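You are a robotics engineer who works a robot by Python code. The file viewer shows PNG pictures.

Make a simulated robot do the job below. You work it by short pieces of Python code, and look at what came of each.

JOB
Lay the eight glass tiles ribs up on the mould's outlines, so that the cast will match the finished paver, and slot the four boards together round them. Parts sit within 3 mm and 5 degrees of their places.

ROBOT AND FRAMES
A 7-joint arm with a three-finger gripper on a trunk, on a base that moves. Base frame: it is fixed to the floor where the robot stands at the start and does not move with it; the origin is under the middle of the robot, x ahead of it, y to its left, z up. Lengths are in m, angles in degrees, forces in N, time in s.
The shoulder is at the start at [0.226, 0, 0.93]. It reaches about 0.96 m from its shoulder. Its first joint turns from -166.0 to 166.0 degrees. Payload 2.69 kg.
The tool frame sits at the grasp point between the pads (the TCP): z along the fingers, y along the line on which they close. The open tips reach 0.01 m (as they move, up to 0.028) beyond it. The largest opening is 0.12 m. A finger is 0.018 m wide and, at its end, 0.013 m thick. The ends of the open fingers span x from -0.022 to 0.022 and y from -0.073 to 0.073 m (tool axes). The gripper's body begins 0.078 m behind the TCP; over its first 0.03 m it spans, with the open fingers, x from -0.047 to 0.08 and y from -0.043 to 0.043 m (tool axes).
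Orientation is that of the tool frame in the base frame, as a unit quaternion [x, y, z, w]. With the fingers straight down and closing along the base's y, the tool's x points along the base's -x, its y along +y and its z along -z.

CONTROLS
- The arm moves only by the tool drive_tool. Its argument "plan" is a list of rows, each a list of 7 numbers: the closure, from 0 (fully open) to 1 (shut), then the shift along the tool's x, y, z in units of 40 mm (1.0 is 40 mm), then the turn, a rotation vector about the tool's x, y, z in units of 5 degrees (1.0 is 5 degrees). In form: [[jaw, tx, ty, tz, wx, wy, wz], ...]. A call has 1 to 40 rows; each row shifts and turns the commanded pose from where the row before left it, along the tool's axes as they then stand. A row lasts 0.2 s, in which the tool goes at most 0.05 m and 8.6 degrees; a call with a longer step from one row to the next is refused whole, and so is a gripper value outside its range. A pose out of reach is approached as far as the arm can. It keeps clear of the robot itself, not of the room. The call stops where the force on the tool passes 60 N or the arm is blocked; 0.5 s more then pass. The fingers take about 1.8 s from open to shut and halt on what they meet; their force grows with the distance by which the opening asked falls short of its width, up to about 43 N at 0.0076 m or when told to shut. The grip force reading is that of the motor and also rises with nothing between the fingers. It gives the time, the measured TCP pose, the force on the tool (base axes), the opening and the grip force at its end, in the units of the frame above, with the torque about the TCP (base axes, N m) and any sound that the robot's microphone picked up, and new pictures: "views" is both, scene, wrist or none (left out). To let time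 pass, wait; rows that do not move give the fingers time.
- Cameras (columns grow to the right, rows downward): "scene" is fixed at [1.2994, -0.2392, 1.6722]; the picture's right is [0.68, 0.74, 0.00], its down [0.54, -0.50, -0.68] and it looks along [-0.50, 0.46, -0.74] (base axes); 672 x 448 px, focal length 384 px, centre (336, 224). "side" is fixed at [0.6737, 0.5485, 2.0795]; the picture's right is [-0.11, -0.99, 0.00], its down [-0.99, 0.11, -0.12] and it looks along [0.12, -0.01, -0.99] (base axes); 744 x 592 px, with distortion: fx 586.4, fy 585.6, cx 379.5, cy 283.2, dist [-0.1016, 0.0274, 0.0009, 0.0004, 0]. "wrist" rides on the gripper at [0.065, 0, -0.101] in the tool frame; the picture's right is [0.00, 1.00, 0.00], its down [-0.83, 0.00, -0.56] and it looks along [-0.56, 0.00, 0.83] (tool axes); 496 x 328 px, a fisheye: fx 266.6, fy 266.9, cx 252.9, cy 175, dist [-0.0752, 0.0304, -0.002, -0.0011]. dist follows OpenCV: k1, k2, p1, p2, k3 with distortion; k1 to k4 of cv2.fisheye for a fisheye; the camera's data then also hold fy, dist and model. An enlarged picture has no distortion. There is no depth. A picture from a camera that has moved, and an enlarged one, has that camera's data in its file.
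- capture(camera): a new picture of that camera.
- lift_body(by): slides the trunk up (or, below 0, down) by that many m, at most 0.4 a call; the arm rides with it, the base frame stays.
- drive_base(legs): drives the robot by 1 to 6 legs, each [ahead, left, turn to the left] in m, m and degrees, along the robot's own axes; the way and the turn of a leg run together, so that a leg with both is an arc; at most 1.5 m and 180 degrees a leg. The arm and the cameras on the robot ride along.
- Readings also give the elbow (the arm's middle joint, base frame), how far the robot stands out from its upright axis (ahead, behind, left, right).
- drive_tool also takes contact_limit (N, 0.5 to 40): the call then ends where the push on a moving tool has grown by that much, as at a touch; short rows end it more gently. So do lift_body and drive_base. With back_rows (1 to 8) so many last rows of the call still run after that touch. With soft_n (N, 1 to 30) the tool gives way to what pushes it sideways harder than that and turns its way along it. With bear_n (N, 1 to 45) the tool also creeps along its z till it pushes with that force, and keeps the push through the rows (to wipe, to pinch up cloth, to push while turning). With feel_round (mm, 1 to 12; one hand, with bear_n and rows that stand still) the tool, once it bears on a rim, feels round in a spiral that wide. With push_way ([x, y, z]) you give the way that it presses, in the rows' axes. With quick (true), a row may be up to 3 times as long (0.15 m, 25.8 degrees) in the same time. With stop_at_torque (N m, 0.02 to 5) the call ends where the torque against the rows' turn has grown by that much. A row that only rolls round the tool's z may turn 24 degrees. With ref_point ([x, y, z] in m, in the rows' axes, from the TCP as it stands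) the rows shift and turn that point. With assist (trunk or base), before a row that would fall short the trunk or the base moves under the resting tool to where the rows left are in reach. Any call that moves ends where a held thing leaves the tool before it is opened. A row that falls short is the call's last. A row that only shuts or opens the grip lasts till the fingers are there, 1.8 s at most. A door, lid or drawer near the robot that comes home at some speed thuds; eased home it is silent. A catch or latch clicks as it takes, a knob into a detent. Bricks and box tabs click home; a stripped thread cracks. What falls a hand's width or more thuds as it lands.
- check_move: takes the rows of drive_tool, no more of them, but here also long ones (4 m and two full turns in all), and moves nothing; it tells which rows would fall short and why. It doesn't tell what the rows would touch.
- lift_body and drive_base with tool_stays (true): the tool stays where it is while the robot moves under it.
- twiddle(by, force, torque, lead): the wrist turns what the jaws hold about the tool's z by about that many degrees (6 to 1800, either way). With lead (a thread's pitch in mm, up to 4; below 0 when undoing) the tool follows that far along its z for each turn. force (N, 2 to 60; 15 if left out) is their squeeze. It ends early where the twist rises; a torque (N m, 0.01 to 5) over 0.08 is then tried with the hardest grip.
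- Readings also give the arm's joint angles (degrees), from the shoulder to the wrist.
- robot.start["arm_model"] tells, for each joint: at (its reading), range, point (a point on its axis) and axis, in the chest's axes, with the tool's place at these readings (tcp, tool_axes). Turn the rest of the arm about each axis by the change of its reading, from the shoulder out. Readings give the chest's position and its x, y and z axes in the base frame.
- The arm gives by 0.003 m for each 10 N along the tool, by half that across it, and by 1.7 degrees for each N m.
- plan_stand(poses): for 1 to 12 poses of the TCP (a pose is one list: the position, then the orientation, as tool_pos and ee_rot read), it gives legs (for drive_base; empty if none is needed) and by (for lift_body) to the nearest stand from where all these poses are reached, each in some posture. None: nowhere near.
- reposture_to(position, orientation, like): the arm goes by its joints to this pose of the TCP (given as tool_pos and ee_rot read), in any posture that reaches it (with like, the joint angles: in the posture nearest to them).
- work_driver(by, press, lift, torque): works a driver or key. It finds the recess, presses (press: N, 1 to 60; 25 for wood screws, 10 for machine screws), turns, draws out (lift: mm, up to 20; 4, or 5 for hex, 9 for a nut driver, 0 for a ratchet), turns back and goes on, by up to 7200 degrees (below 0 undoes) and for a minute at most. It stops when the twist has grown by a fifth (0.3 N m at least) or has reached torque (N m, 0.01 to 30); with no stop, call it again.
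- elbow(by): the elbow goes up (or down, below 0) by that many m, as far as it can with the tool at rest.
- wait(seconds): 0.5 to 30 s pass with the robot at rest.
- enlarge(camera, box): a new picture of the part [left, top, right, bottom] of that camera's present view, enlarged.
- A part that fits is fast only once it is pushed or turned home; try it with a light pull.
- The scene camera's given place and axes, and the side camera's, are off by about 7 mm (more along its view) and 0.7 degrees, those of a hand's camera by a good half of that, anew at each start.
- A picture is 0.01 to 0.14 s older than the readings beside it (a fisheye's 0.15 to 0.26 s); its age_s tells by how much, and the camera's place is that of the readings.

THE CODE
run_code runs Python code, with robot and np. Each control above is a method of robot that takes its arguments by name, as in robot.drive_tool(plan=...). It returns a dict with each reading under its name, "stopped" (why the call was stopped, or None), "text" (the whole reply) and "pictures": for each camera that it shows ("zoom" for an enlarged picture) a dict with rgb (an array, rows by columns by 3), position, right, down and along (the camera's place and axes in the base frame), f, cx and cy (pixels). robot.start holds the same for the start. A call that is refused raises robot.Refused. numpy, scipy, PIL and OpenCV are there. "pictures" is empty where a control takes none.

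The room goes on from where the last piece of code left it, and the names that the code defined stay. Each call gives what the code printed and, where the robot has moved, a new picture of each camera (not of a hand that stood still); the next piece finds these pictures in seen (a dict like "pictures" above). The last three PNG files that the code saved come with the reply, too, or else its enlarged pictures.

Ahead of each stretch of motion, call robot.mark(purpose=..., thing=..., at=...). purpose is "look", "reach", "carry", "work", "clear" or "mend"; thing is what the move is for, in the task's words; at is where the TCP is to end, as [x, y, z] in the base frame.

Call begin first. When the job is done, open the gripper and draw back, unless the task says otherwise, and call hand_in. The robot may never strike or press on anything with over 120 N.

Request:
begin()

```text
The code runs in /workdir/runs/start0.
clock: 0.0
tool_pos: [0.5541, -0.1473, 1.0878]
ee_rot: [0.0, 1.0, -0.001, -0.001]
contact_force: [0.3, 0.8, 0.7]
ft_torque: [0.0, 0.0, -0.02]
gripper_width: 0.1202
finger_force: 0.0
joint angles: [-38.9, 123.8, 53.8, 96.4, 47.8, 115.2, 101.3]
elbow: [0.4694, 0.1574, 1.1504]
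trunk travel left (down, up): [-0.507, 0.106]
robot x, y, heading: [-0.004, 0.0009, -0.0]
stands out: [0.602, 0.306, 0.306, 0.306]
chest position: [0.1265, -0.0002, 0.9289]
chest axes: [[1.0, 0.0, 0.0], [0.0, 1.0, 0.0], [0.0, 0.0, 1.0]]
at 0 s; pictures: scene, wrist, side
```

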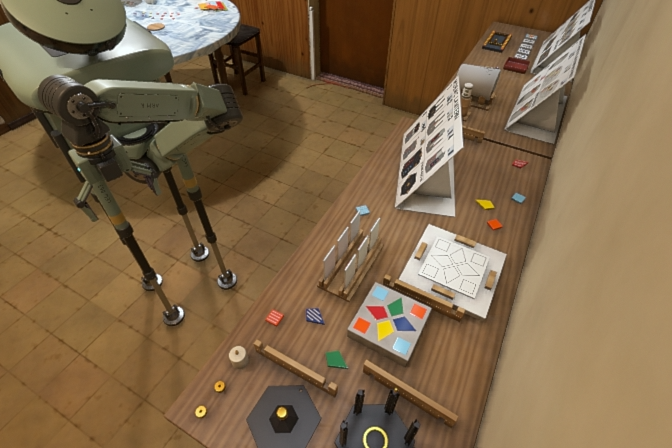

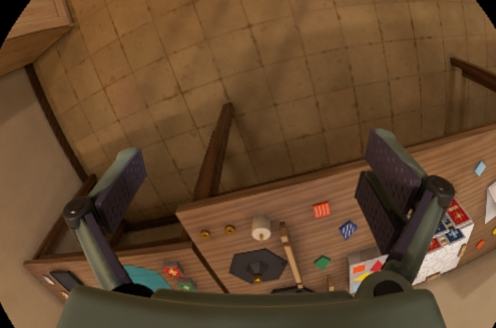

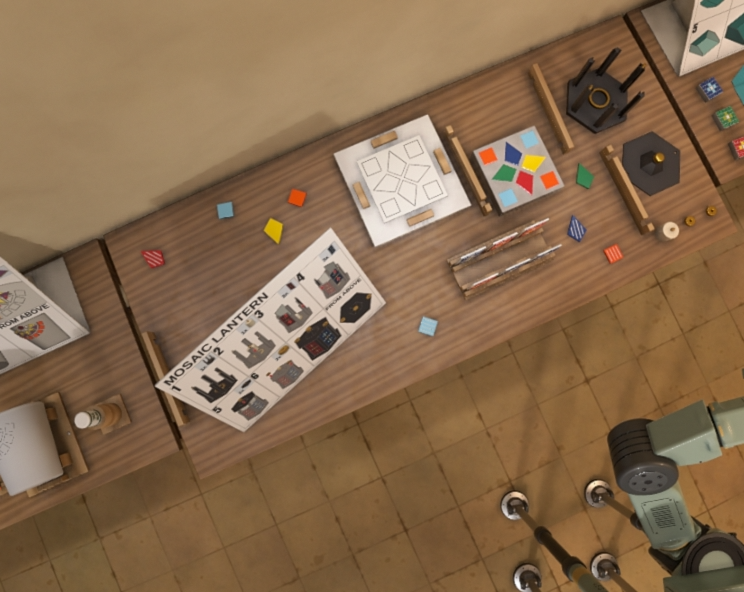

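```python
import json, os
from PIL import Image
print(robot.start.keys())
for k,v in robot.start.items():
    if k not in ('pictures','text'): print(k, v)
for c,p in robot.start['pictures'].items():
    print(c, {k:(v if k!='rgb' else v.shape) for k,v in p.items()})
r=robot.enlarge(camera='side', box=[320,100,500,260])
print(r['text'])
print({k:(v if k!='rgb' else v.shape) for k,v in r['pictures']['zoom'].items()})
r=robot.enlarge(camera='side', box=[450,100,630,260])
r=robot.enlarge(camera='scene', box=[380,210,520,330])
```

```text
dict_keys(['stopped', 'text', 'clock', 'tool_pos', 'ee_rot', 'contact_force', 'ft_torque', 'gripper_width', 'finger_force', 'joint angles', 'elbow', 'trunk travel left (down, up)', 'robot x, y, heading', 'stands out', 'chest position', 'chest axes', 'pictures', 'arm_model'])
stopped None
clock 0.0
tool_pos [0.5541, -0.1473, 1.0878]
ee_rot [0.0, 1.0, -0.001, -0.001]
contact_force [0.3, 0.8, 0.7]
ft_torque [0.0, 0.0, -0.02]
gripper_width 0.1202
finger_force 0.0
joint angles [-38.9, 123.8, 53.8, 96.4, 47.8, 115.2, 101.3]
elbow [0.4694, 0.1574, 1.1504]
trunk travel left (down, up) [-0.507, 0.106]
robot x, y, heading [-0.004, 0.0009, -0.0]
stands out [0.602, 0.306, 0.306, 0.306]
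chest position [0.1265, -0.0002, 0.9289]
chest axes [[1.0, 0.0, 0.0], [0.0, 1.0, 0.0], [0.0, 0.0, 1.0]]
arm_model {'at': [-38.86, 123.76, 53.79, 96.37, 47.76, 115.16, 101.29], 'range': [[-164.0, 164.0], [-66.0, 124.0], [-147.0, 147.0], [2.0, 147.0], [-164.0, 164.0], [-115.0, 115.0], [-172.0, 172.0]], 'point': [[0.1, 0.0, 0.1], [0.1, 0.0, 0.0], [0.1699, 0.0563, 0.06], [0.3419, 0.1583, 0.2174], [0.386, 0.0712, 0.2879], [0.4294, -0.1459, 0.3923], [0.4293, -0.1461, 0.3223]], 'axis': [[0.0, 0.0, -1.0], [0.6274, -0.7787, 0.0], [0.6474, 0.5216, 0.5557], [0.7198, -0.1787, -0.6708], [0.1773, -0.887, 0.4264], [0.9808, 0.1952, -0.0017], [-0.0014, -0.0017, -1.0]], 'slides': [False, False, False, False, False, False, False], 'tcp': [0.4291, -0.1463, 0.1569], 'tool_axes': [[-1.0, 0.0007, 0.0014], [0.0007, 1.0, -0.0017], [-0.0014, -0.0017, -1.0]]}
scene {'position': array([ 1.2994, -0.2392,  1.6722]), 'right': array([0.6769, 0.736 , 0.    ]), 'down': array([ 0.5431, -0.4995, -0.675 ]), 'along': array([-0.4968,  0.4569, -0.7379]), 'f': 383.5, 'cx': 336.0, 'cy': 224.0, 'age_s': 0.123, 'rgb': (448, 672, 3)}
wrist {'position': array([ 0.4906, -0.1458,  1.1899]), 'right': array([-7.0e-04,  1.0e+00, -1.2e-03]), 'down': array([0.8323, 0.0013, 0.5542]), 'along': array([ 5.542e-01, -6.000e-04, -8.323e-01]), 'f': 266.6, 'cx': 252.9, 'cy': 175.0, 'fy': 266.9, 'dist': array([-0.0752,  0.0304, -0.002 , -0.0011]), 'model': 'fisheye', 'age_s': 0.227, 'rgb': (328, 496, 3)}
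side {'position': array([0.6737, 0.5485, 2.0795]), 'right': array([-0.1089, -0.9941,  0.    ]), 'down': array([-0.9863,  0.108 , -0.125 ]), 'along': array([ 0.1242, -0.0136, -0.9922]), 'f': 586.4, 'cx': 379.5, 'cy': 283.2, 'fy': 585.6, 'dist': array([-0.1016,  0.0274,  0.0009,  0.0004,  0.    ]), 'model': 'radial', 'age_s': 0.075, 'rgb': (592, 744, 3)}
3.62 times; it has an f, cx and cy of its own
{'position': array([0.6737, 0.5485, 2.0795]), 'right': array([-0.1089, -0.9941,  0.    ]), 'down': array([-0.9863,  0.108 , -0.125 ]), 'along': array([ 0.1242, -0.0136, -0.9922]), 'f': 2123.4, 'cx': 259.7, 'cy': 674.2, 'age_s': 0.075, 'rgb': (590, 744, 3)}
at 0 s; pictures: 002_zoom.png, 003_zoom.png, 004_zoom.png
```

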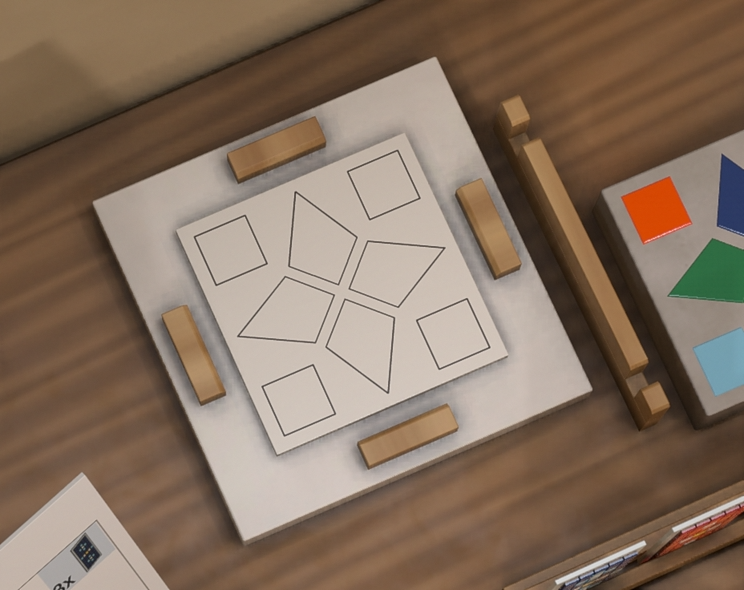

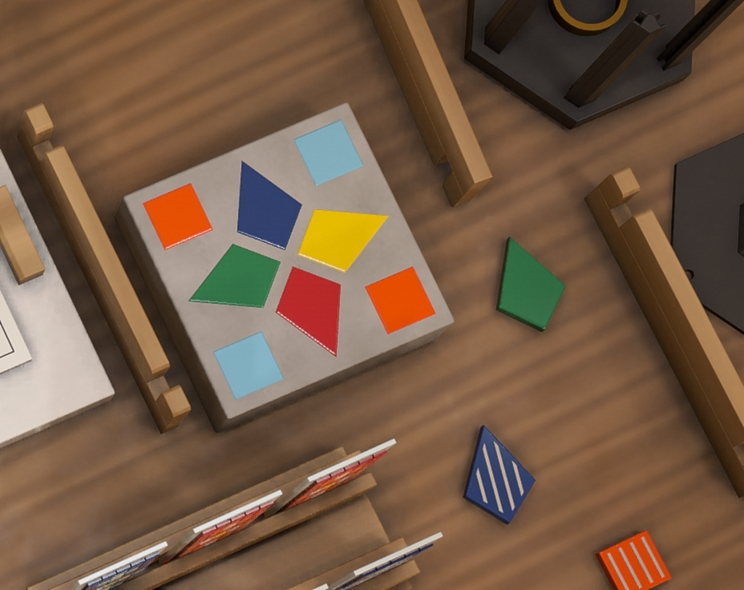

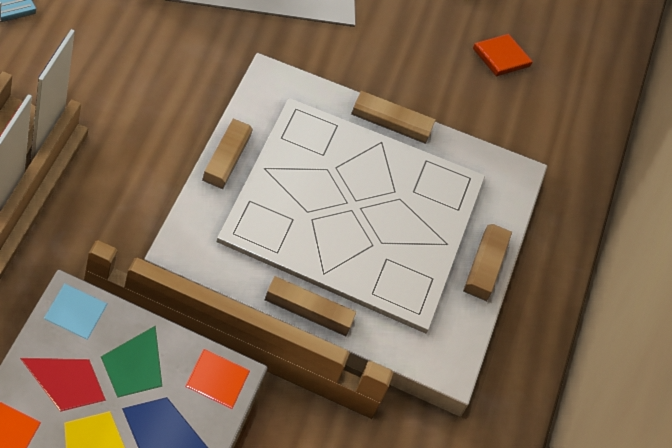

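```python
r=robot.enlarge(camera='side', box=[120,160,330,320])
r=robot.enlarge(camera='side', box=[500,40,730,280])
r=robot.enlarge(camera='side', box=[100,300,300,460])
```

```text
at 0 s; pictures: 005_zoom.png, 006_zoom.png, 007_zoom.png
```

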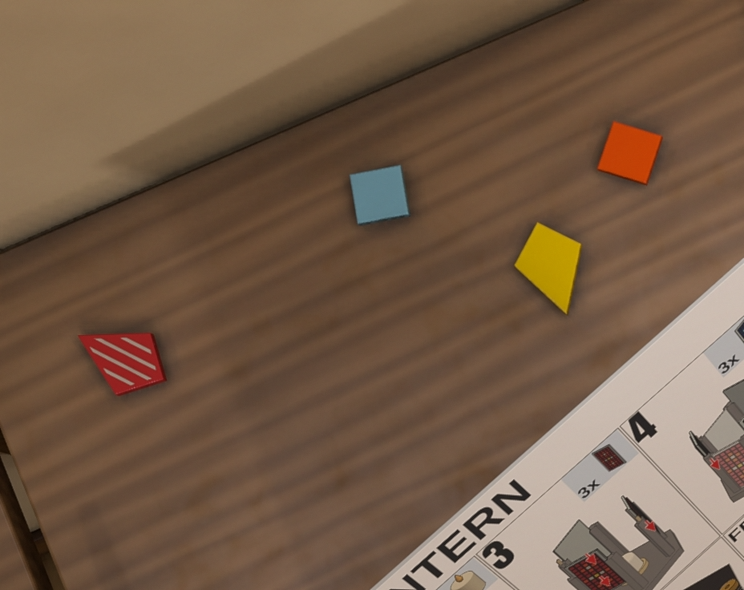

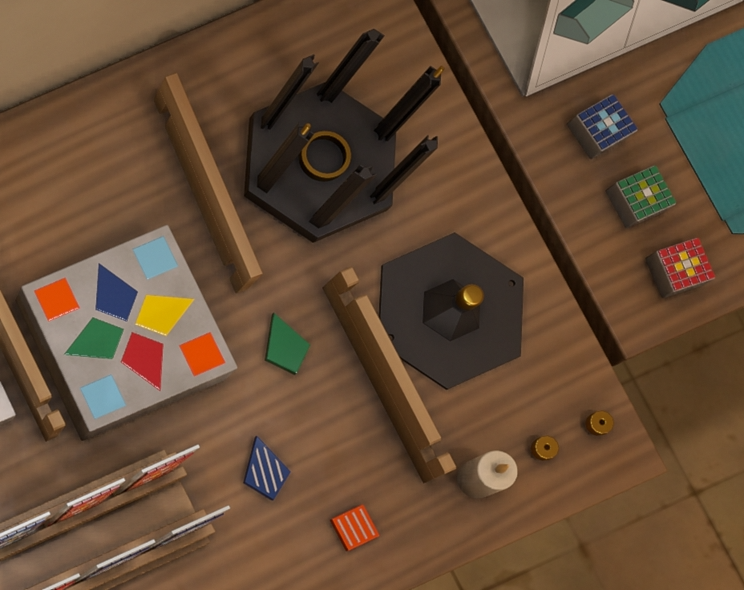

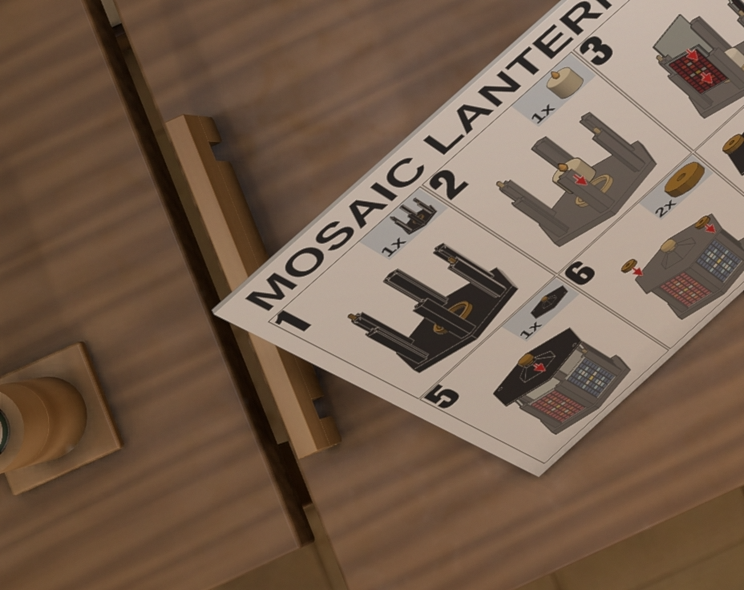

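```python
r=robot.enlarge(camera='scene', box=[230,290,470,448])
r=robot.enlarge(camera='scene', box=[420,110,570,240])
r=robot.enlarge(camera='scene', box=[300,190,450,310])
```

```text
at 0 s; pictures: 008_zoom.png, 009_zoom.png, 010_zoom.png
```

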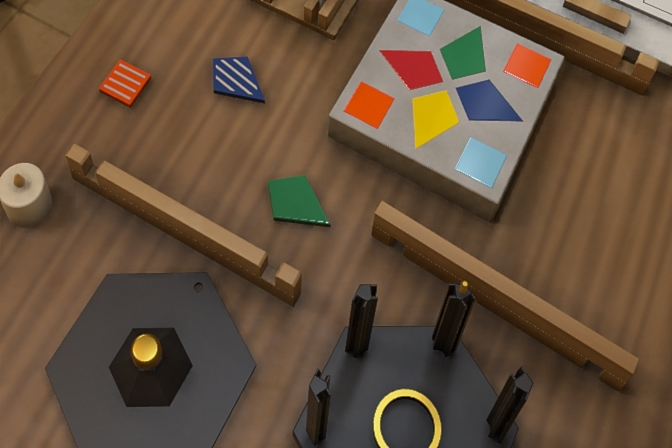

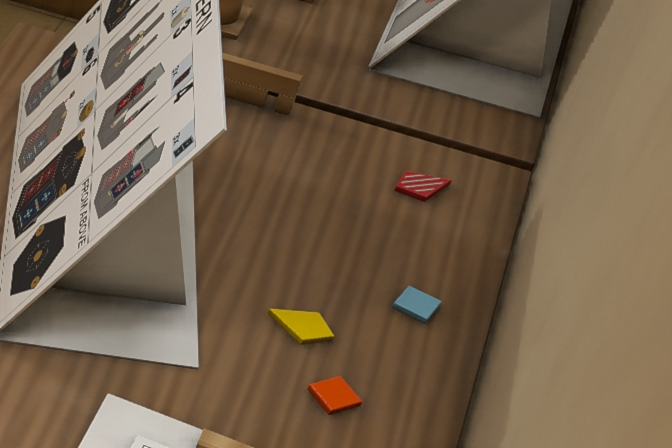

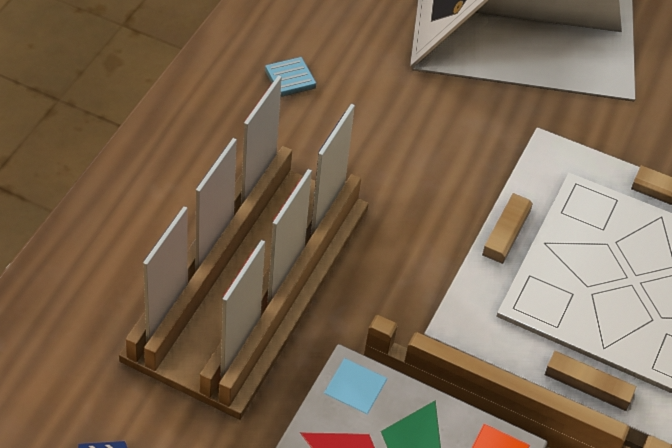

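```python
import cv2
from scipy.spatial.transform import Rotation as Rot
from scipy.optimize import least_squares
np.set_printoptions(precision=4, suppress=True, linewidth=160)
def camR(c): return np.array([c['right'],c['down'],c['along']],float)
def ray(c,uv):
    uv=np.atleast_2d(np.array(uv,float))
    K=np.array([[c['f'],0,c['cx']],[0,c.get('fy',c['f']),c['cy']],[0,0,1.]])
    m=c.get('model')
    if m=='fisheye': n=cv2.fisheye.undistortPoints(uv[:,None,:],K,np.array(c['dist'],float))[:,0]
    elif m=='radial': n=cv2.undistortPoints(uv[:,None,:],K,np.array(c['dist'],float))[:,0]
    else: n=(uv-[c['cx'],c['cy']])/[K[0,0],K[1,1]]
    d=np.c_[n,np.ones(len(n))]@camR(c)
    return d/np.linalg.norm(d,axis=1)[:,None]
def proj(c,P):
    P=np.atleast_2d(np.array(P,float))
    q=(P-c['position'])@camR(c).T
    K=np.array([[c['f'],0,c['cx']],[0,c.get('fy',c['f']),c['cy']],[0,0,1.]])
    m=c.get('model')
    if m=='fisheye':
        r=np.hypot(q[:,0],q[:,1])+1e-12; th=np.arctan2(r,q[:,2]); k=c['dist']
        td=th*(1+k[0]*th**2+k[1]*th**4+k[2]*th**6+k[3]*th**8)
        n=q[:,:2]*(td/r)[:,None]
    elif m=='radial':
        n=q[:,:2]/q[:,2:]; k=c['dist']; r2=(n**2).sum(1); x,y=n.T
        s=1+k[0]*r2+k[1]*r2**2+k[4]*r2**3
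        n=np.c_[x*s+2*k[2]*x*y+k[3]*(r2+2*x*x), y*s+k[2]*(r2+2*y*y)+2*k[3]*x*y]
    else: n=q[:,:2]/q[:,2:]
    return n*[K[0,0],K[1,1]]+[c['cx'],c['cy']]
def onz(c,uv,z):
    d=ray(c,uv); t=(z-c['position'][2])/d[:,2]
    return c['position']+d*t[:,None]
def tri(obs):
    A=np.zeros((3,3));b=np.zeros(3)
    for c,uv in obs:
        d=ray(c,uv)[0]; M=np.eye(3)-np.outer(d,d); A+=M; b+=M@c['position']
    P=np.linalg.solve(A,b)
    e=[np.linalg.norm(np.cross(P-c['position'],ray(c,uv)[0])) for c,uv in obs]
    return P,np.array(e)
def zoom(cam,box): return robot.enlarge(camera=cam,box=[int(b) for b in box])['pictures']['zoom']
S0=robot.start['pictures']['side']; C0=robot.start['pictures']['scene']; W0=robot.start['pictures']['wrist']
zs=zoom('side',[320,100,500,260]); zc=zoom('scene',[380,210,520,330])
# mould plate corners (top), inner plate corners
pairs={'out_a':((93,202),(546,166)),'out_b':((437,57),(468,403)),'out_d':((244,541),(257,53)),
'in_a':((177,230),(485,176)),'in_b':((404,133),(428,329)),'in_c':((508,355),(218,238)),'in_d':((278,454),(289,98))}
for k,(a,b) in pairs.items():
    print(k,*tri([(zs,a),(zc,b)]))
```

```text
out_a [1.1357 0.5977 0.7899] [0.0095 0.0095]
out_b [1.2079 0.3722 0.7914] [0.0079 0.0079]
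out_d [0.9099 0.5255 0.7913] [0.0102 0.0102]
in_a [1.1101 0.5472 0.7969] [0.0089 0.0089]
in_b [1.1577 0.3989 0.7964] [0.0088 0.0088]
in_c [1.0084 0.3507 0.7966] [0.0092 0.0092]
in_d [0.9607 0.4993 0.7981] [0.0097 0.0097]
at 0 s; pictures: 011_zoom.png, 012_zoom.png
```

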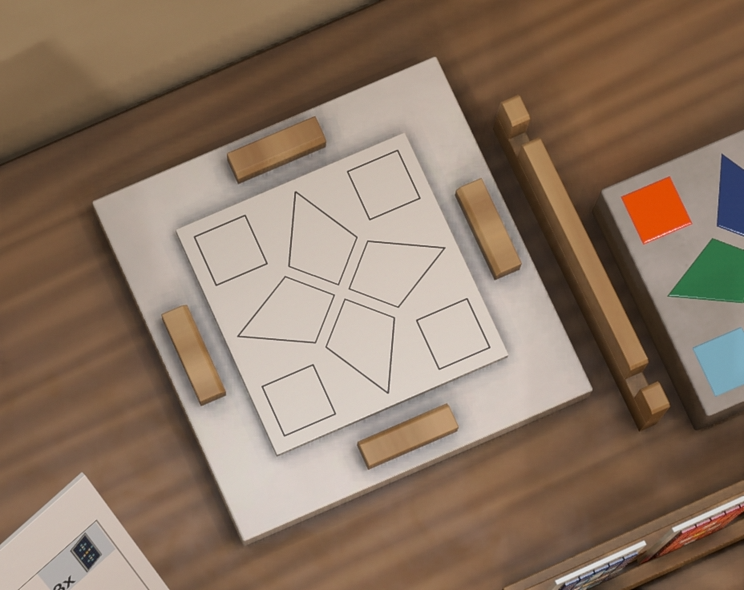

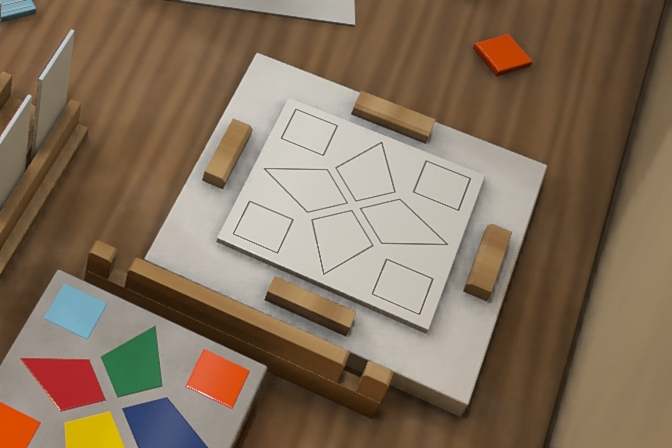

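```python
Z={}
def zat(cam,P,half=None):
    c={'side':S0,'scene':C0}[cam]
    u,v=proj(c,P)[0]
    W,H=(744,592) if cam=='side' else (672,448)
    hw=half or W/12; hh=hw*H/W
    u=np.clip(u,hw,W-hw); v=np.clip(v,hh,H-hh)
    return zoom(cam,[round(u-hw),round(v-hh),round(u+hw),round(v+hh)])
def save(im,name): Image.fromarray(np.ascontiguousarray(im)).save(name)
def side_by(ims,name):
    H=max(i.shape[0] for i in ims)
    save(np.hstack([np.pad(i,((0,H-i.shape[0]),(0,0),(0,0))) for i in ims]),name)
def pz(cam,u,v,hw=None):
    W,H=(744,592) if cam=='side' else (672,448)
    hw=hw or W/12; hh=hw*H/W
    u=np.clip(u,hw,W-hw); v=np.clip(v,hh,H-hh)
    return zoom(cam,[round(u-hw),round(v-hh),round(u+hw),round(v+hh)])
Z['s_mould']=pz('side',403,180); Z['c_mould']=pz('scene',454,268)
Z['s_paver']=pz('side',515,170); Z['c_paver']=pz('scene',392,322)
Z['s_far']=pz('side',262,212); Z['c_far']=pz('scene',500,192)
side_by([Z['s_mould']['rgb'],Z['c_mould']['rgb']],'a.png')
side_by([Z['s_paver']['rgb'],Z['c_paver']['rgb']],'b.png')
side_by([Z['s_far']['rgb'],Z['c_far']['rgb']],'c.png')
```

```text
at 0 s; pictures: a.png, b.png, c.png
```

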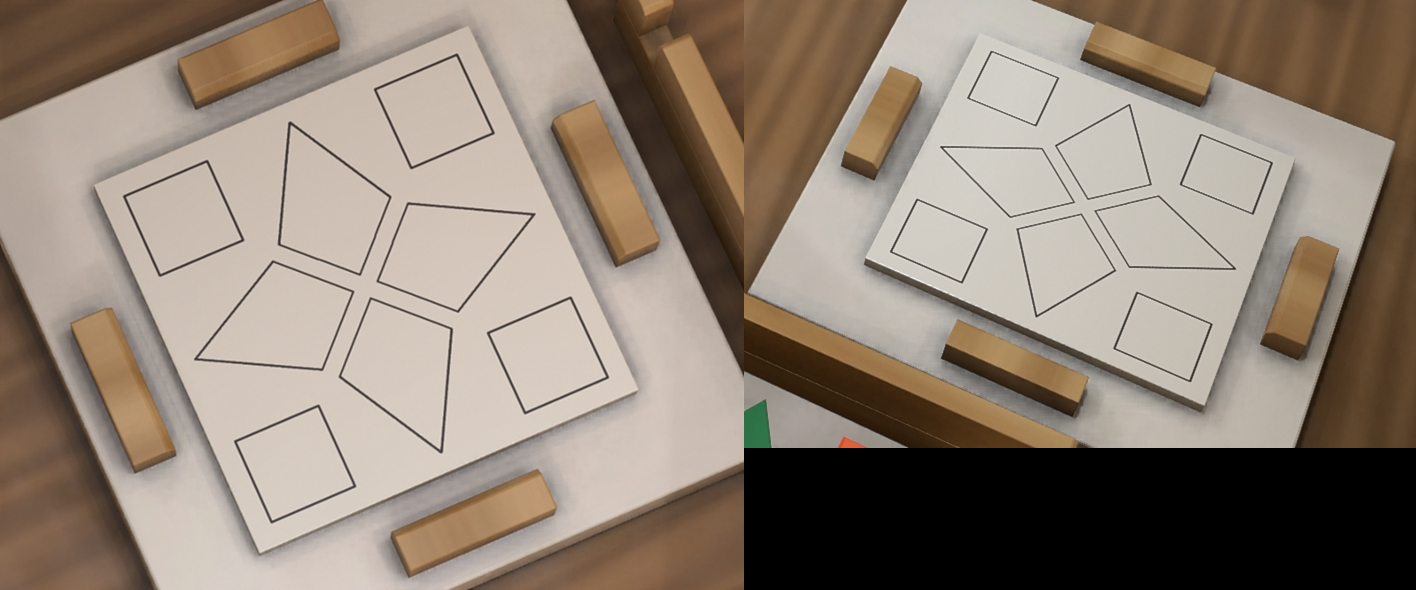

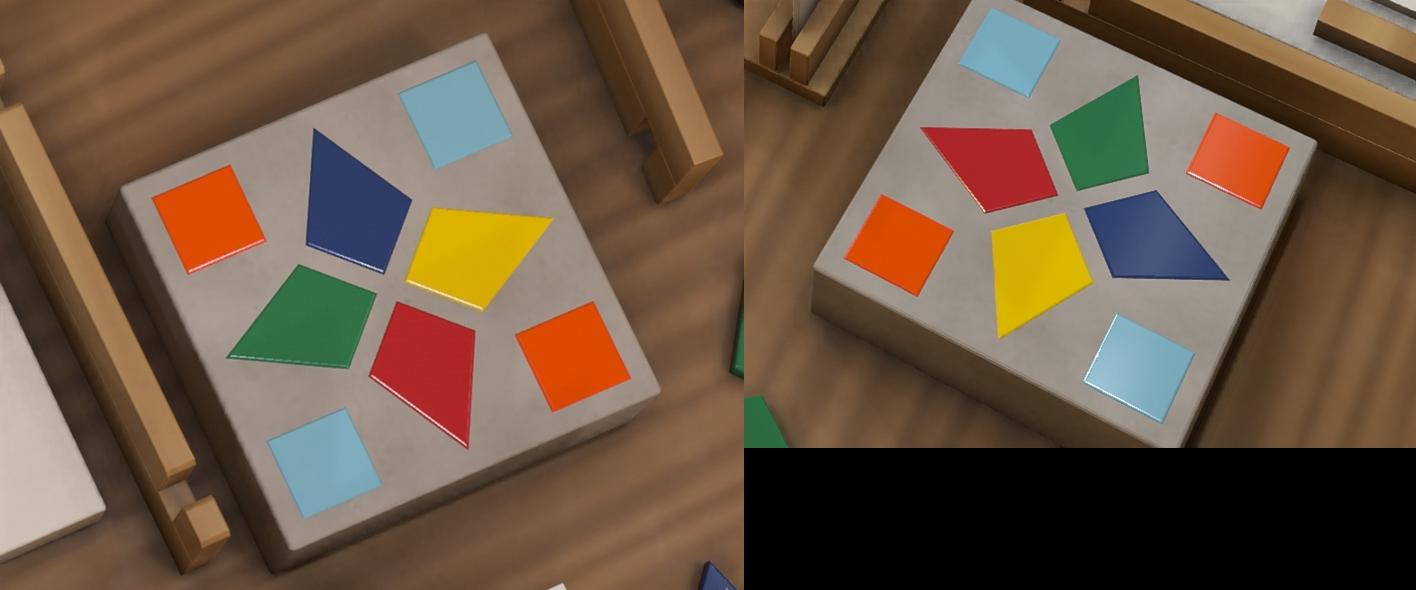

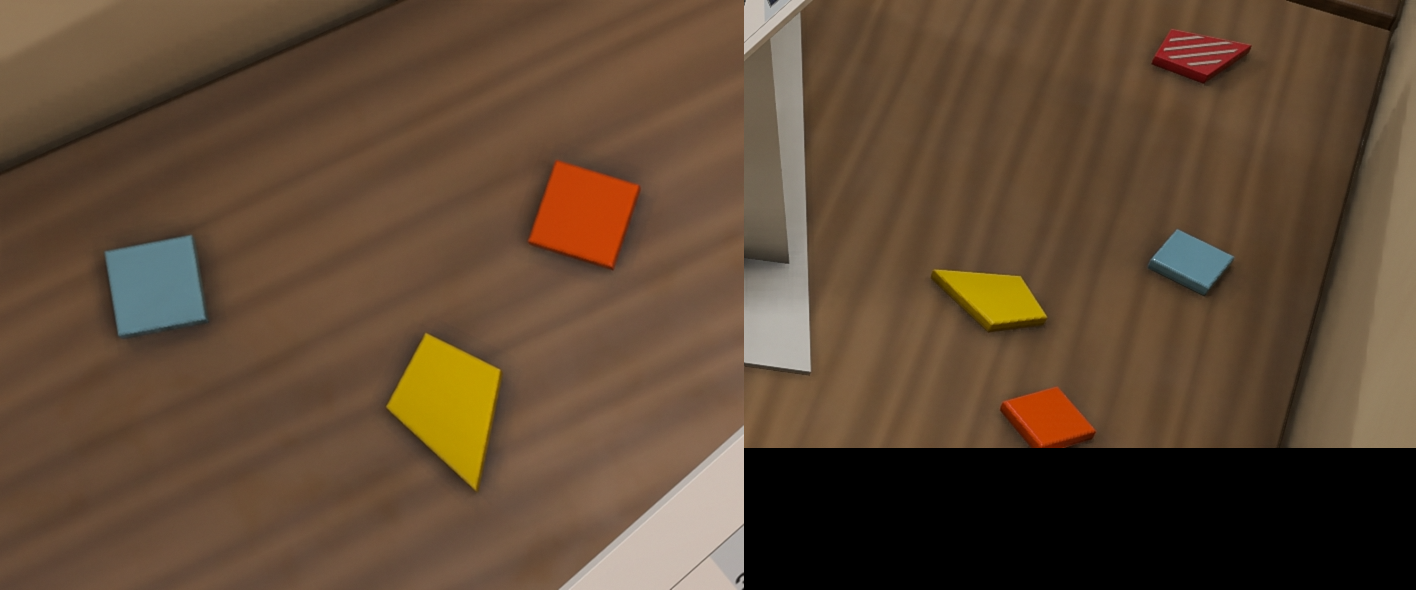

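```python
Z['s_near']=pz('side',595,215); Z['c_near']=pz('scene',305,340)
Z['s_red']=pz('side',165,290); Z['s_lb']=pz('side',440,300); Z['c_lb']=pz('scene',365,225)
Z['w_0']=zoom('wrist',[250,170,400,290]); Z['w_1']=zoom('wrist',[400,130,496,290])
side_by([Z['s_near']['rgb'],Z['c_near']['rgb']],'a.png')
side_by([Z['s_lb']['rgb'],Z['c_lb']['rgb'],Z['s_red']['rgb']],'b.png')
side_by([Z['w_0']['rgb'],Z['w_1']['rgb']],'c.png')
print({k:(v if k!='rgb' else v.shape) for k,v in Z['w_0'].items()})
print({k:(v if k!='rgb' else v.shape) for k,v in Z['w_1'].items()})
```

```text
{'position': array([ 0.4906, -0.1458,  1.1899]), 'right': array([-0.0007,  1.    , -0.0012]), 'down': array([0.8323, 0.0013, 0.5542]), 'along': array([ 0.5542, -0.0006, -0.8323]), 'f': 701.9, 'cx': 8.1, 'cy': 64.9, 'age_s': 0.227, 'rgb': (496, 496, 3)}
{'position': array([ 0.4906, -0.1458,  1.1899]), 'right': array([-0.0007,  1.    , -0.0012]), 'down': array([0.8323, 0.0013, 0.5542]), 'along': array([ 0.5542, -0.0006, -0.8323]), 'f': 479.9, 'cx': -294.5, 'cy': 127.7, 'age_s': 0.227, 'rgb': (496, 496, 3)}
at 0 s; pictures: a.png, c.png
```

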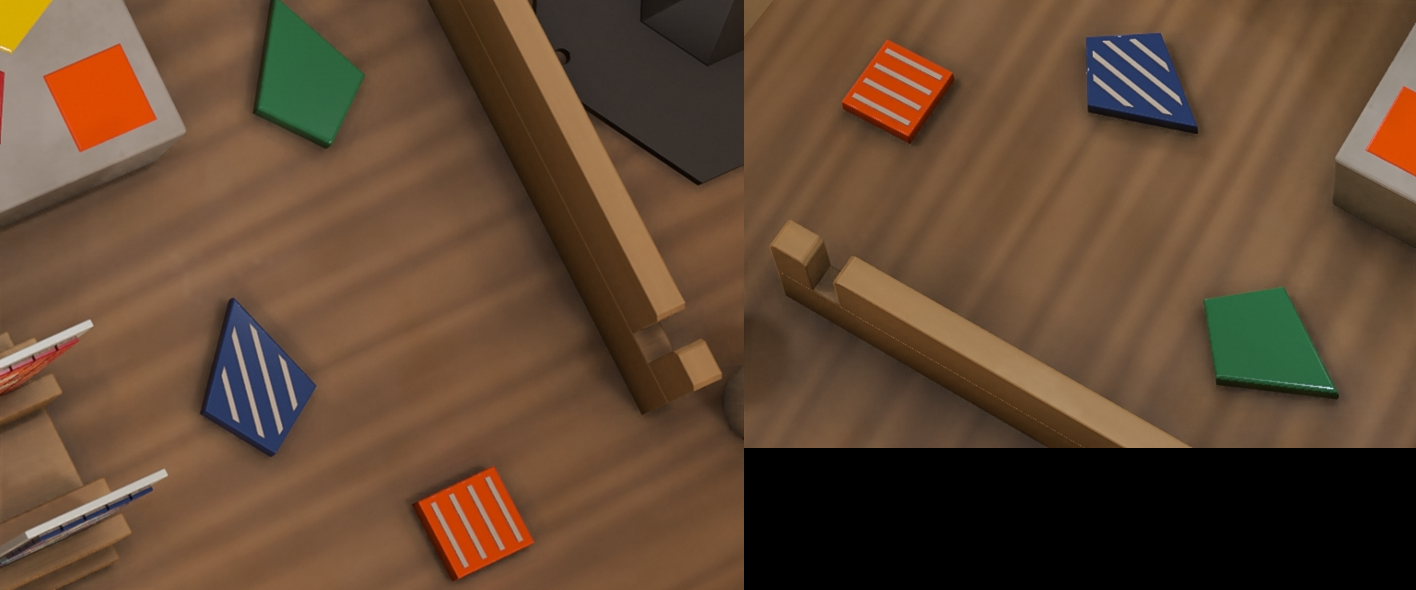

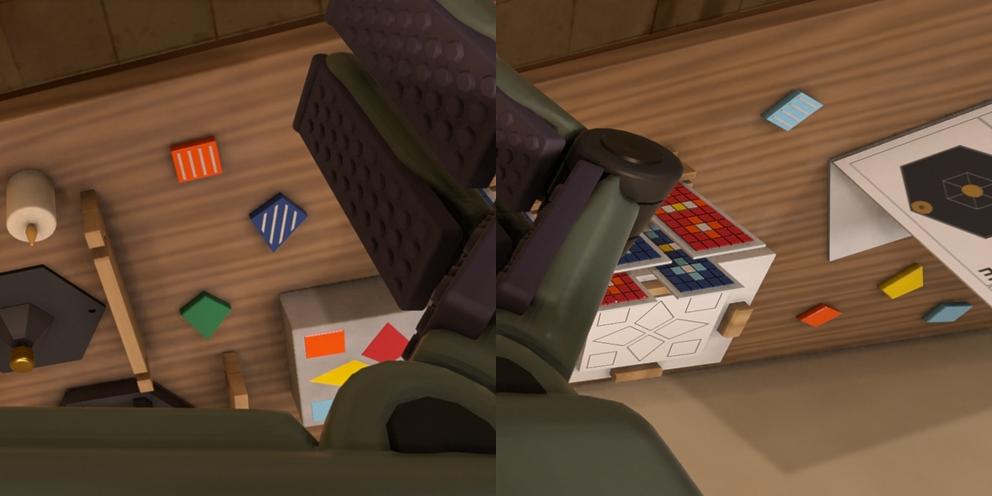

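View /workdir/runs/start0/b.png

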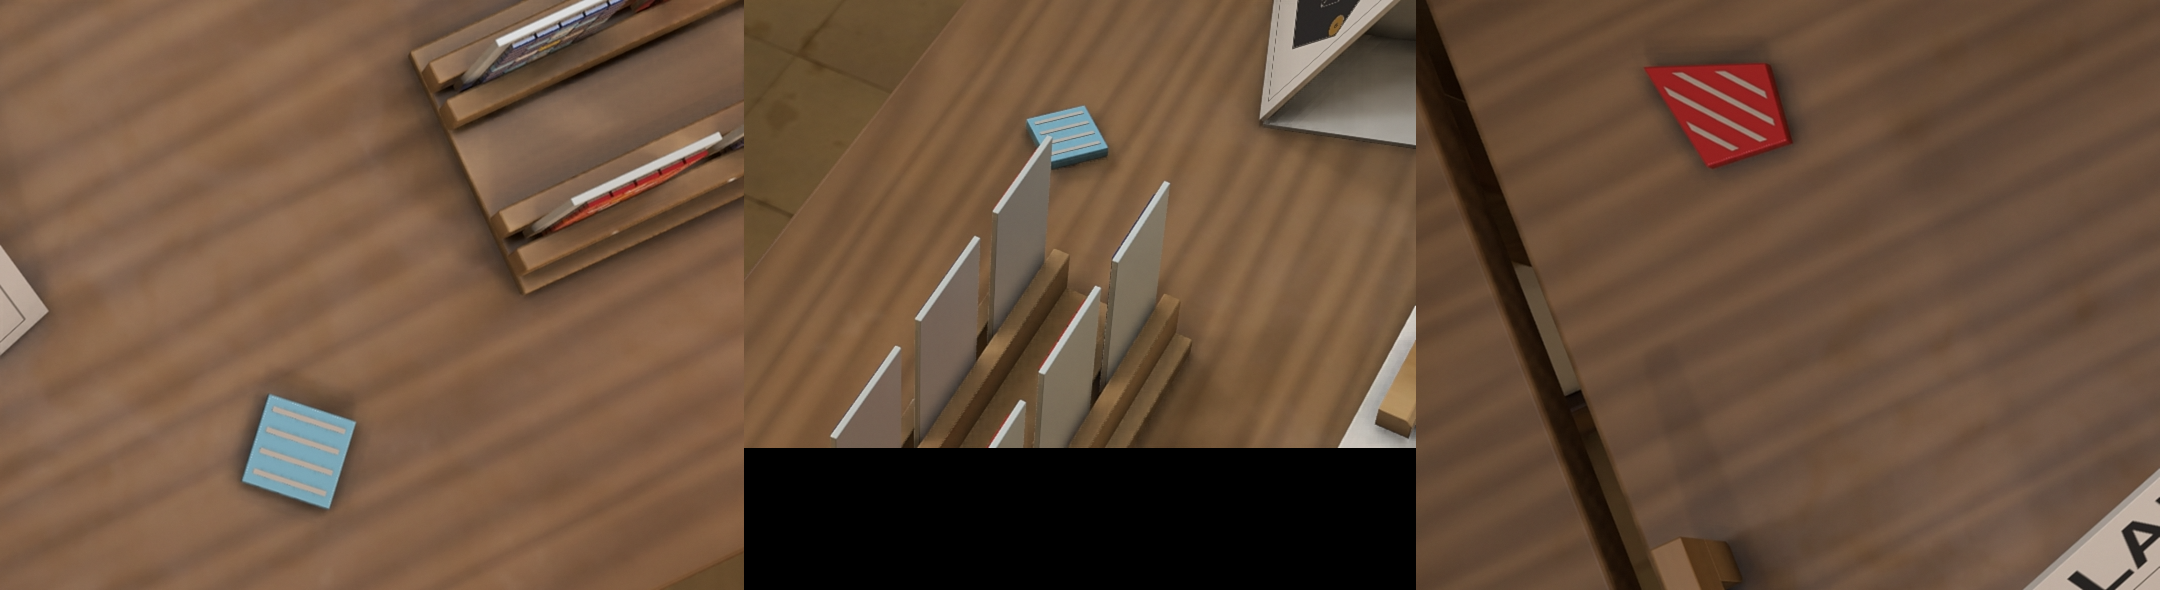

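```python
def o(x,y,off=744): return (x-off,y)
OBS=[] # (name, group, [(key,uv),...])
def add(g,ka,kb,pa,pb,off=744):
    for a,b in zip(pa,pb): OBS.append([g,[(ka,a),(kb,o(*b,off))]])
add('m','s_mould','c_mould',[(124,196),(207,161),(243,240),(160,275),(458,55),(375,90),(411,168),(494,133),(608,377),(571,298),(488,333),(525,413),(272,522),(235,441),(319,406),(355,486),(290,122),(534,214),(442,452),(195,359)],
 [(1272,163),(1253,213),(1181,185),(1201,135),(1191,381),(1212,324),(1137,293),(1114,348),(891,250),(962,282),(987,229),(917,200),(992,52),(1058,78),(1035,125),(968,98),(1235,269),(1037,316),(941,147),(1130,105)])
add('p','s_paver','c_paver',[(152,198),(230,165),(266,240),(189,274),(399,94),(476,61),(512,135),(435,168),(515,335),(593,302),(631,378),(553,411),(267,441),(345,408),(382,484),(304,518)],
 [(1289,149),(1261,209),(1186,173),(1216,113),(1194,354),(1162,422),(1084,381),(1117,314),(954,231),(918,296),(844,258),(882,195),(1061,41),(1029,97),(959,64),(993,9)])
add('t','s_far','c_far',[(476,489),(387,406),(426,333),(500,369),(105,252),(191,236),(205,319),(118,335)],[(932,270),(1020,276),(1046,317),(988,321),(1233,257),(1208,284),(1150,260),(1177,230)])
add('t','s_red','c_far',[(229,67),(351,64),(371,141),(293,165)],[(1251,45),(1205,75),(1153,58),(1171,30)])
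n0=len(OBS)
add('t','s_near','c_near',[(419,502),(495,467),(534,542),(457,578),(234,298),(317,386),(275,452),(206,411)],[(955,75),(910,135),(843,101),(888,40),(1197,127),(1087,105),(1086,37),(1161,33)])
for i,uv in enumerate([(221,172),(178,181),(171,150),(217,142)]): OBS[n0+i][1].append(('w_0',uv))
OBS[n0+4][1].append(('w_0',(274,251)))
OBS[8+20][1].append(('w_0',(344,355))) if False else None
n1=len(OBS)
add('t','s_lb','c_lb',[(269,394),(356,421),(243,481)],[(1108,147),(1053,157),(1086,106)])
OBS[n1+1][1]=OBS[n1+1][1][:1]+OBS[n1+1][1][1:]
OBS[n1][1].append(('w_1',(788-496,131))); OBS[n1+2][1].append(('w_1',(823-496,106)))
OBS[36][1].append(('w_1',(922-496,265)))
def corr(c,p):
    d=dict(c); R=Rot.from_rotvec(p[3:]).as_matrix()
    d['position']=c['position']+p[:3]
    for k in ('right','down','along'): d[k]=R@c[k]
    return d
def run_ba():
    gi={'m':0,'p':1,'t':2}
    P0=np.array([tri([(Z[k],uv) for k,uv in ob[1]])[0] for ob in OBS])
    x0=np.r_[np.zeros(18),[0.797,0.81,0.785],P0[:,:2].ravel()]
    def res(x):
        cp={'s':x[:6],'c':x[6:12],'w':x[12:18]}; zz=x[18:21]; P=x[21:].reshape(-1,2)
        cams={k:corr(v,cp[k[0]]) for k,v in Z.items()}
        r=[]
        for ob,p in zip(OBS,P):
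            for k,uv in ob[1]:
                r.append((proj(cams[k],[p[0],p[1],zz[gi[ob[0]]]])[0]-uv)/(1.0 if k[0]!='w' else 1.5))
        sg=np.r_[[.005]*3,[np.radians(.45)]*3]
        return np.r_[np.ravel(r),x[:6]/sg,x[6:12]/sg,x[12:18]/(sg*.55)]
    s=least_squares(res,x0,loss='soft_l1',x_scale=0.01)
    return s
s=run_ba(); x=s.x
print(x[:6],x[6:12],x[12:18],x[18:21]); print(np.degrees(x[3:6]),np.degrees(x[9:12]),np.degrees(x[15:18]))
r=s.fun[:-18].reshape(-1,2); print(np.sqrt((r**2).mean()), np.round(np.hypot(*r.T),1))
cov=np.linalg.inv(s.jac.T@s.jac); print(np.sqrt(np.diag(cov))[18:25])
```

```text
[ 0.0049  0.0042 -0.0019 -0.0012 -0.0022 -0.0087] [ 0.0012  0.0048 -0.0084  0.0106 -0.0056 -0.0166] [-0.0017 -0.003   0.0025 -0.0053 -0.0006  0.0045] [0.8033 0.8173 0.7847]
[-0.066  -0.1236 -0.4989] [ 0.6064 -0.3222 -0.95  ] [-0.3041 -0.0328  0.2584]
0.6520433723008391 [0.2 0.3 0.3 0.5 0.4 0.5 0.2 0.3 0.8 1.3 0.5 0.6 0.4 0.6 0.3 0.4 0.6 1.5 0.4 0.5 0.1 0.1 0.3 0.6 0.5 0.6 0.2 0.3 0.2 0.4 0.1 0.1 0.1 0.1 0.3 0.4 0.2 0.3 0.4
 0.5 0.8 1.1 0.2 0.2 0.6 0.6 0.3 0.4 0.5 0.6 0.9 1.1 1.  1.3 0.5 0.5 0.3 0.4 0.3 0.3 0.2 0.2 0.1 0.2 0.5 0.7 0.1 0.1 0.3 0.3 0.6 0.7 0.5 0.9 0.3 0.3 0.5 0.2
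 0.3 2.3 3.2 0.1 0.3 0.5 3.1 0.3 0.9 0.3 0.9 0.3 0.8 0.3 0.5 0.5 2.4 0.3 0.4 1.3 1.6 0.5 1.  1.3 0.7 0.5 0.4 0.5 0.7 1.3 1.4 0.4 0.7 0.9 0.7 0.8 1.  1.5 0.3
 0.4 0.2 0.6 0.7 1.2 5.1 0.8 1.2 1.1]
[0.0055 0.0054 0.0056 0.005  0.0053 0.0049 0.0052]
at 0 s; pictures: none, as the robot has not moved
```

```python
CP={'s':x[:6].copy(),'c':x[6:12].copy()}
def fix(c,kind): return corr(c,CP[kind])
PB=x[21:].reshape(-1,2); zm,zp,zt=x[18:21]
M0=PB[:16].mean(0)
du=(PB[0:8].mean(0)-PB[8:16].mean(0)); dv=(PB[[0,1,2,3,12,13,14,15]].mean(0)-PB[4:12].mean(0))
print(M0, du, dv, np.degrees(np.arctan2(du[1],du[0])), np.degrees(np.arctan2(dv[1],dv[0])), np.linalg.norm(du), np.linalg.norm(dv))
TH=np.radians((np.degrees(np.arctan2(du[1],du[0]))+np.degrees(np.arctan2(dv[1],dv[0]))-90)/2)
def RT(): return Rot.from_euler('z',TH).as_matrix()
def T2B(p): return np.array(p,float)@RT().T+[M0[0],M0[1],0]
def B2T(p): return (np.array(p,float)-[M0[0],M0[1],0])@RT()
print(np.round(B2T(np.c_[PB,np.zeros(len(PB))])[:,:2]*1000,1).tolist())
def ortho(c,z,ur,vr,res=0.001,grid=None):
    us=np.arange(ur[1],ur[0],-res); vs=np.arange(vr[1],vr[0],-res)
    U,V=np.meshgrid(us,vs,indexing='ij')
    P=T2B(np.c_[U.ravel(),V.ravel(),np.full(U.size,z)])
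    uv=proj(c,P).astype(np.float32)
    behind=((P-c['position'])@c['along'])<0.01
    uv[behind]=-10
    im=cv2.remap(np.ascontiguousarray(c['rgb']),uv[:,0].reshape(U.shape),uv[:,1].reshape(U.shape),cv2.INTER_CUBIC)
    if grid:
        for g in np.arange(np.ceil(ur[0]/grid),ur[1]/grid)*grid:
            y=int(round((ur[1]-g)/res)); cv2.line(im,(0,y),(12,y),(0,255,0),1); cv2.putText(im,'%d'%round(g*1000),(14,y+4),0,0.35,(0,255,0))
            for h in np.arange(np.ceil(vr[0]/grid),vr[1]/grid)*grid:
                xx=int(round((vr[1]-h)/res)); cv2.drawMarker(im,(xx,y),(0,255,0),cv2.MARKER_CROSS,5)
        for h in np.arange(np.ceil(vr[0]/grid),vr[1]/grid)*grid:
            xx=int(round((vr[1]-h)/res)); cv2.putText(im,'%d'%round(h*1000),(xx-10,10),0,0.35,(0,255,0))
    return im
def mosaic(cam,z,ur,vr,res=0.001,grid=0.1):
    W,H=(744,592) if cam=='side' else (672,448)
    out=ortho(fix({'side':S0,'scene':C0}[cam],'s' if cam=='side' else 'c'),z,ur,vr,res,grid)
    return out
save(mosaic('side',0.778,(-0.55,0.25),(-0.75,0.85),0.00105),'a.png')
save(mosaic('scene',0.778,(-0.55,0.25),(-0.75,0.85),0.00105),'b.png')
print(B2T([0,0,0]),np.degrees(TH))
```

```text
[1.072  0.4539] [0.0999 0.0306] [-0.0305  0.0997] 17.046504827514596 107.00706898177845 0.10447619506105842 0.10425562258787431
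[[69.2, 69.3], [69.1, 35.1], [35.3, 34.9], [35.3, 69.2], [69.2, -69.3], [69.2, -34.9], [35.4, -35.0], [35.2, -69.3], [-69.2, -69.2], [-35.4, -69.2], [-35.3, -35.0], [-69.2, -35.1], [-69.0, 69.1], [-35.2, 69.3], [-35.5, 35.0], [-69.1, 35.1], [70.4, -0.1], [0.1, -70.0], [-70.3, -0.2], [0.2, 70.3], [-18.2, -180.2], [-18.3, -212.8], [-51.0, -212.6], [-51.0, -180.0], [-18.7, -284.5], [-18.9, -316.9], [-51.3, -316.7], [-51.2, -284.2], [-122.9, -283.7], [-123.1, -316.4], [-156.0, -316.5], [-155.6, -283.8], [-122.3, -179.5], [-122.7, -212.0], [-155.2, -212.1], [-154.9, -179.4], [-23.6, 313.4], [20.0, 332.3], [40.4, 307.7], [15.2, 287.4], [119.7, 408.5], [112.3, 376.1], [79.7, 383.1], [87.5, 416.0], [91.5, 610.1], [73.2, 566.2], [41.7, 569.8], [45.3, 601.0], [-331.4, -356.6], [-331.3, -389.6], [-364.5, -390.4], [-365.0, -356.7], [-229.1, -326.3], [-274.3, -340.6], [-291.6, -313.5], [-265.4, -295.9], [-302.9, 83.8], [-324.7, 58.9], [-327.9, 105.8]]
[-1.1579 -0.1201  0.    ] 17.02678690464652
at 0 s; pictures: a.png, b.png
```

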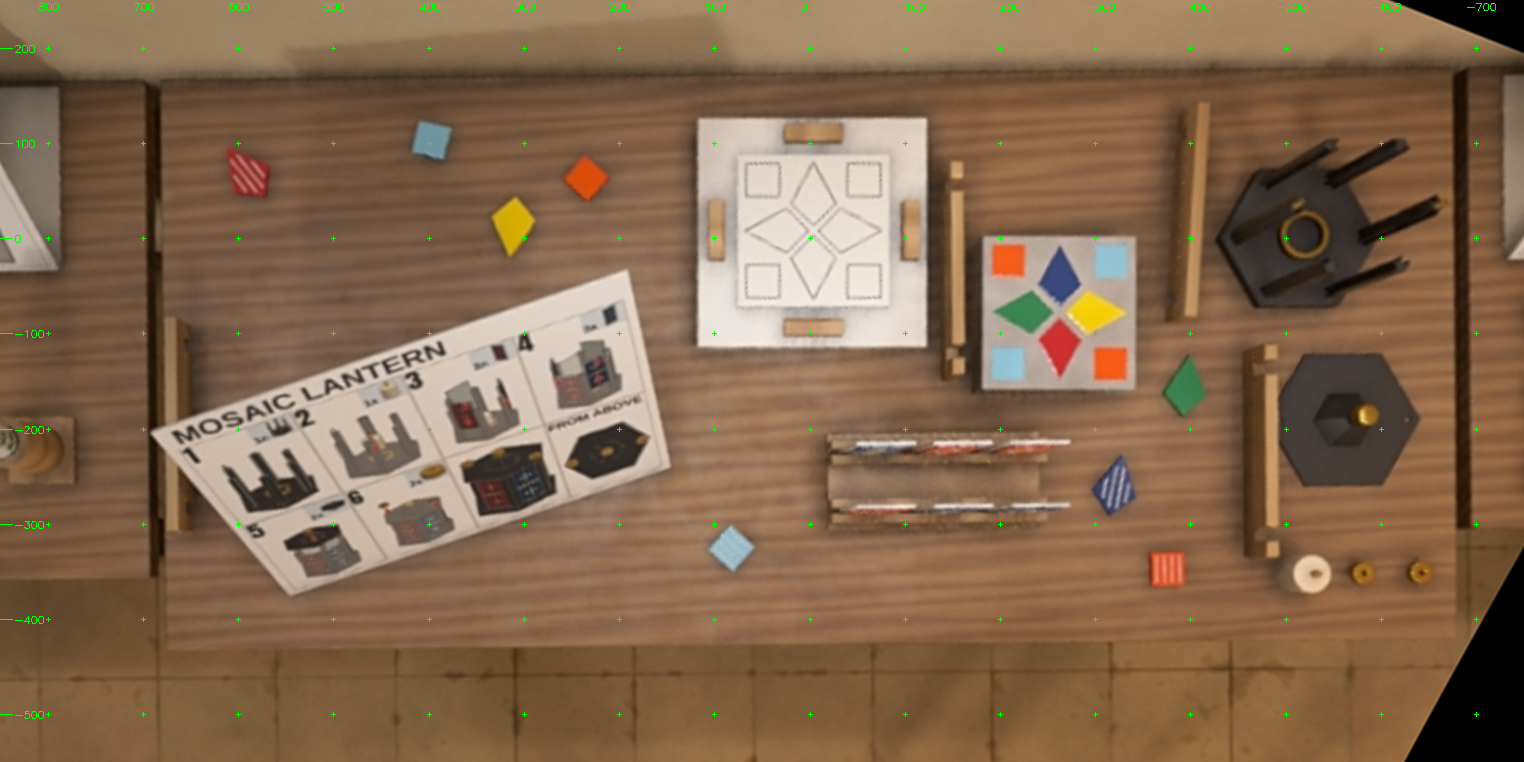

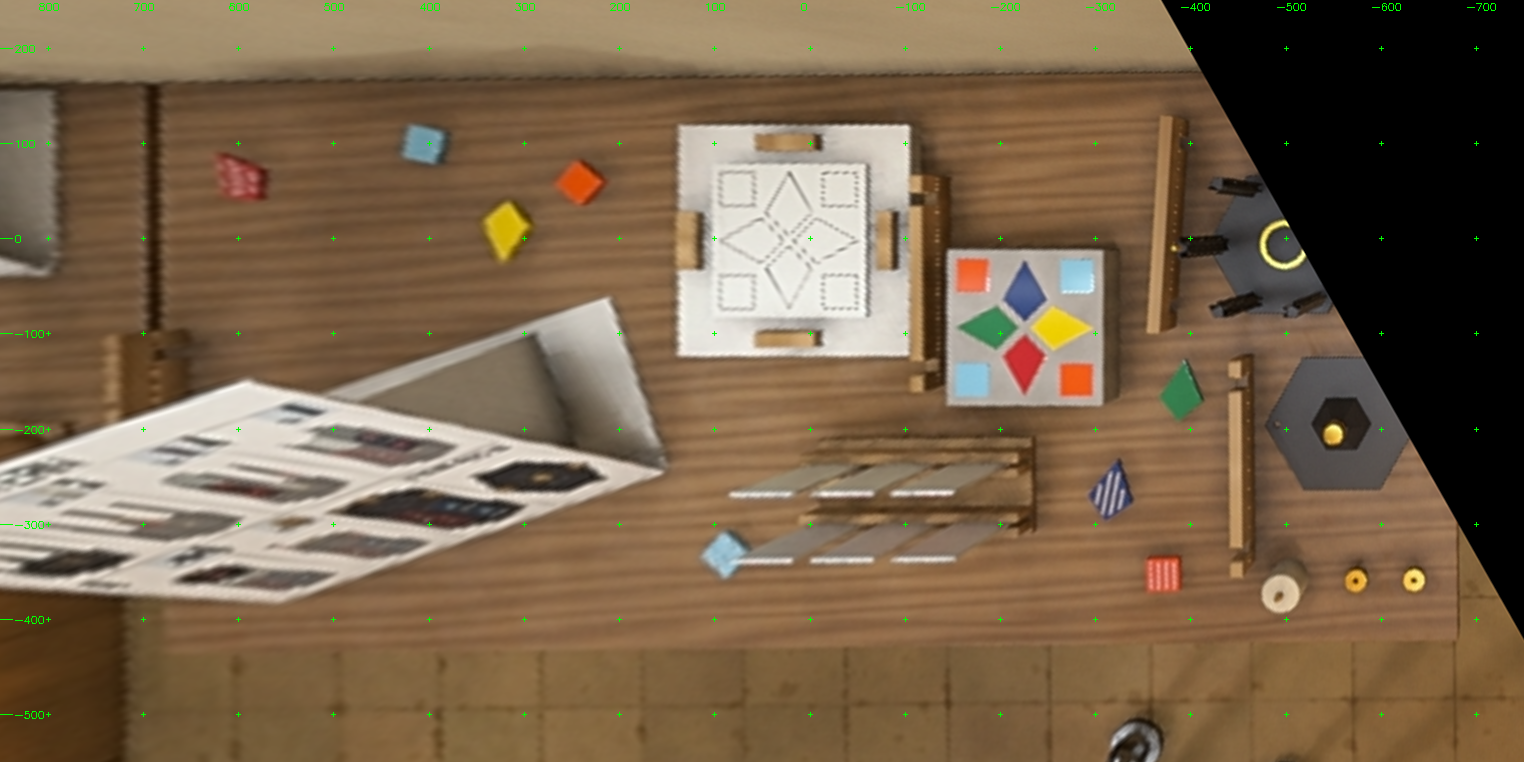

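```python
Z['s_b1']=pz('side',468,170); Z['c_b1']=pz('scene',424,296)
Z['s_b2']=pz('side',555,108); Z['c_b2']=pz('scene',410,395)
Z['s_b3']=pz('side',630,188); Z['c_b3']=pz('scene',296,366)
side_by([Z['s_b1']['rgb'],Z['c_b1']['rgb']],'a.png')
side_by([Z['s_b2']['rgb'],Z['c_b2']['rgb']],'b.png')
side_by([Z['s_b3']['rgb'],Z['c_b3']['rgb']],'c.png')
```

```text
at 0 s; pictures: a.png, b.png, c.png
```

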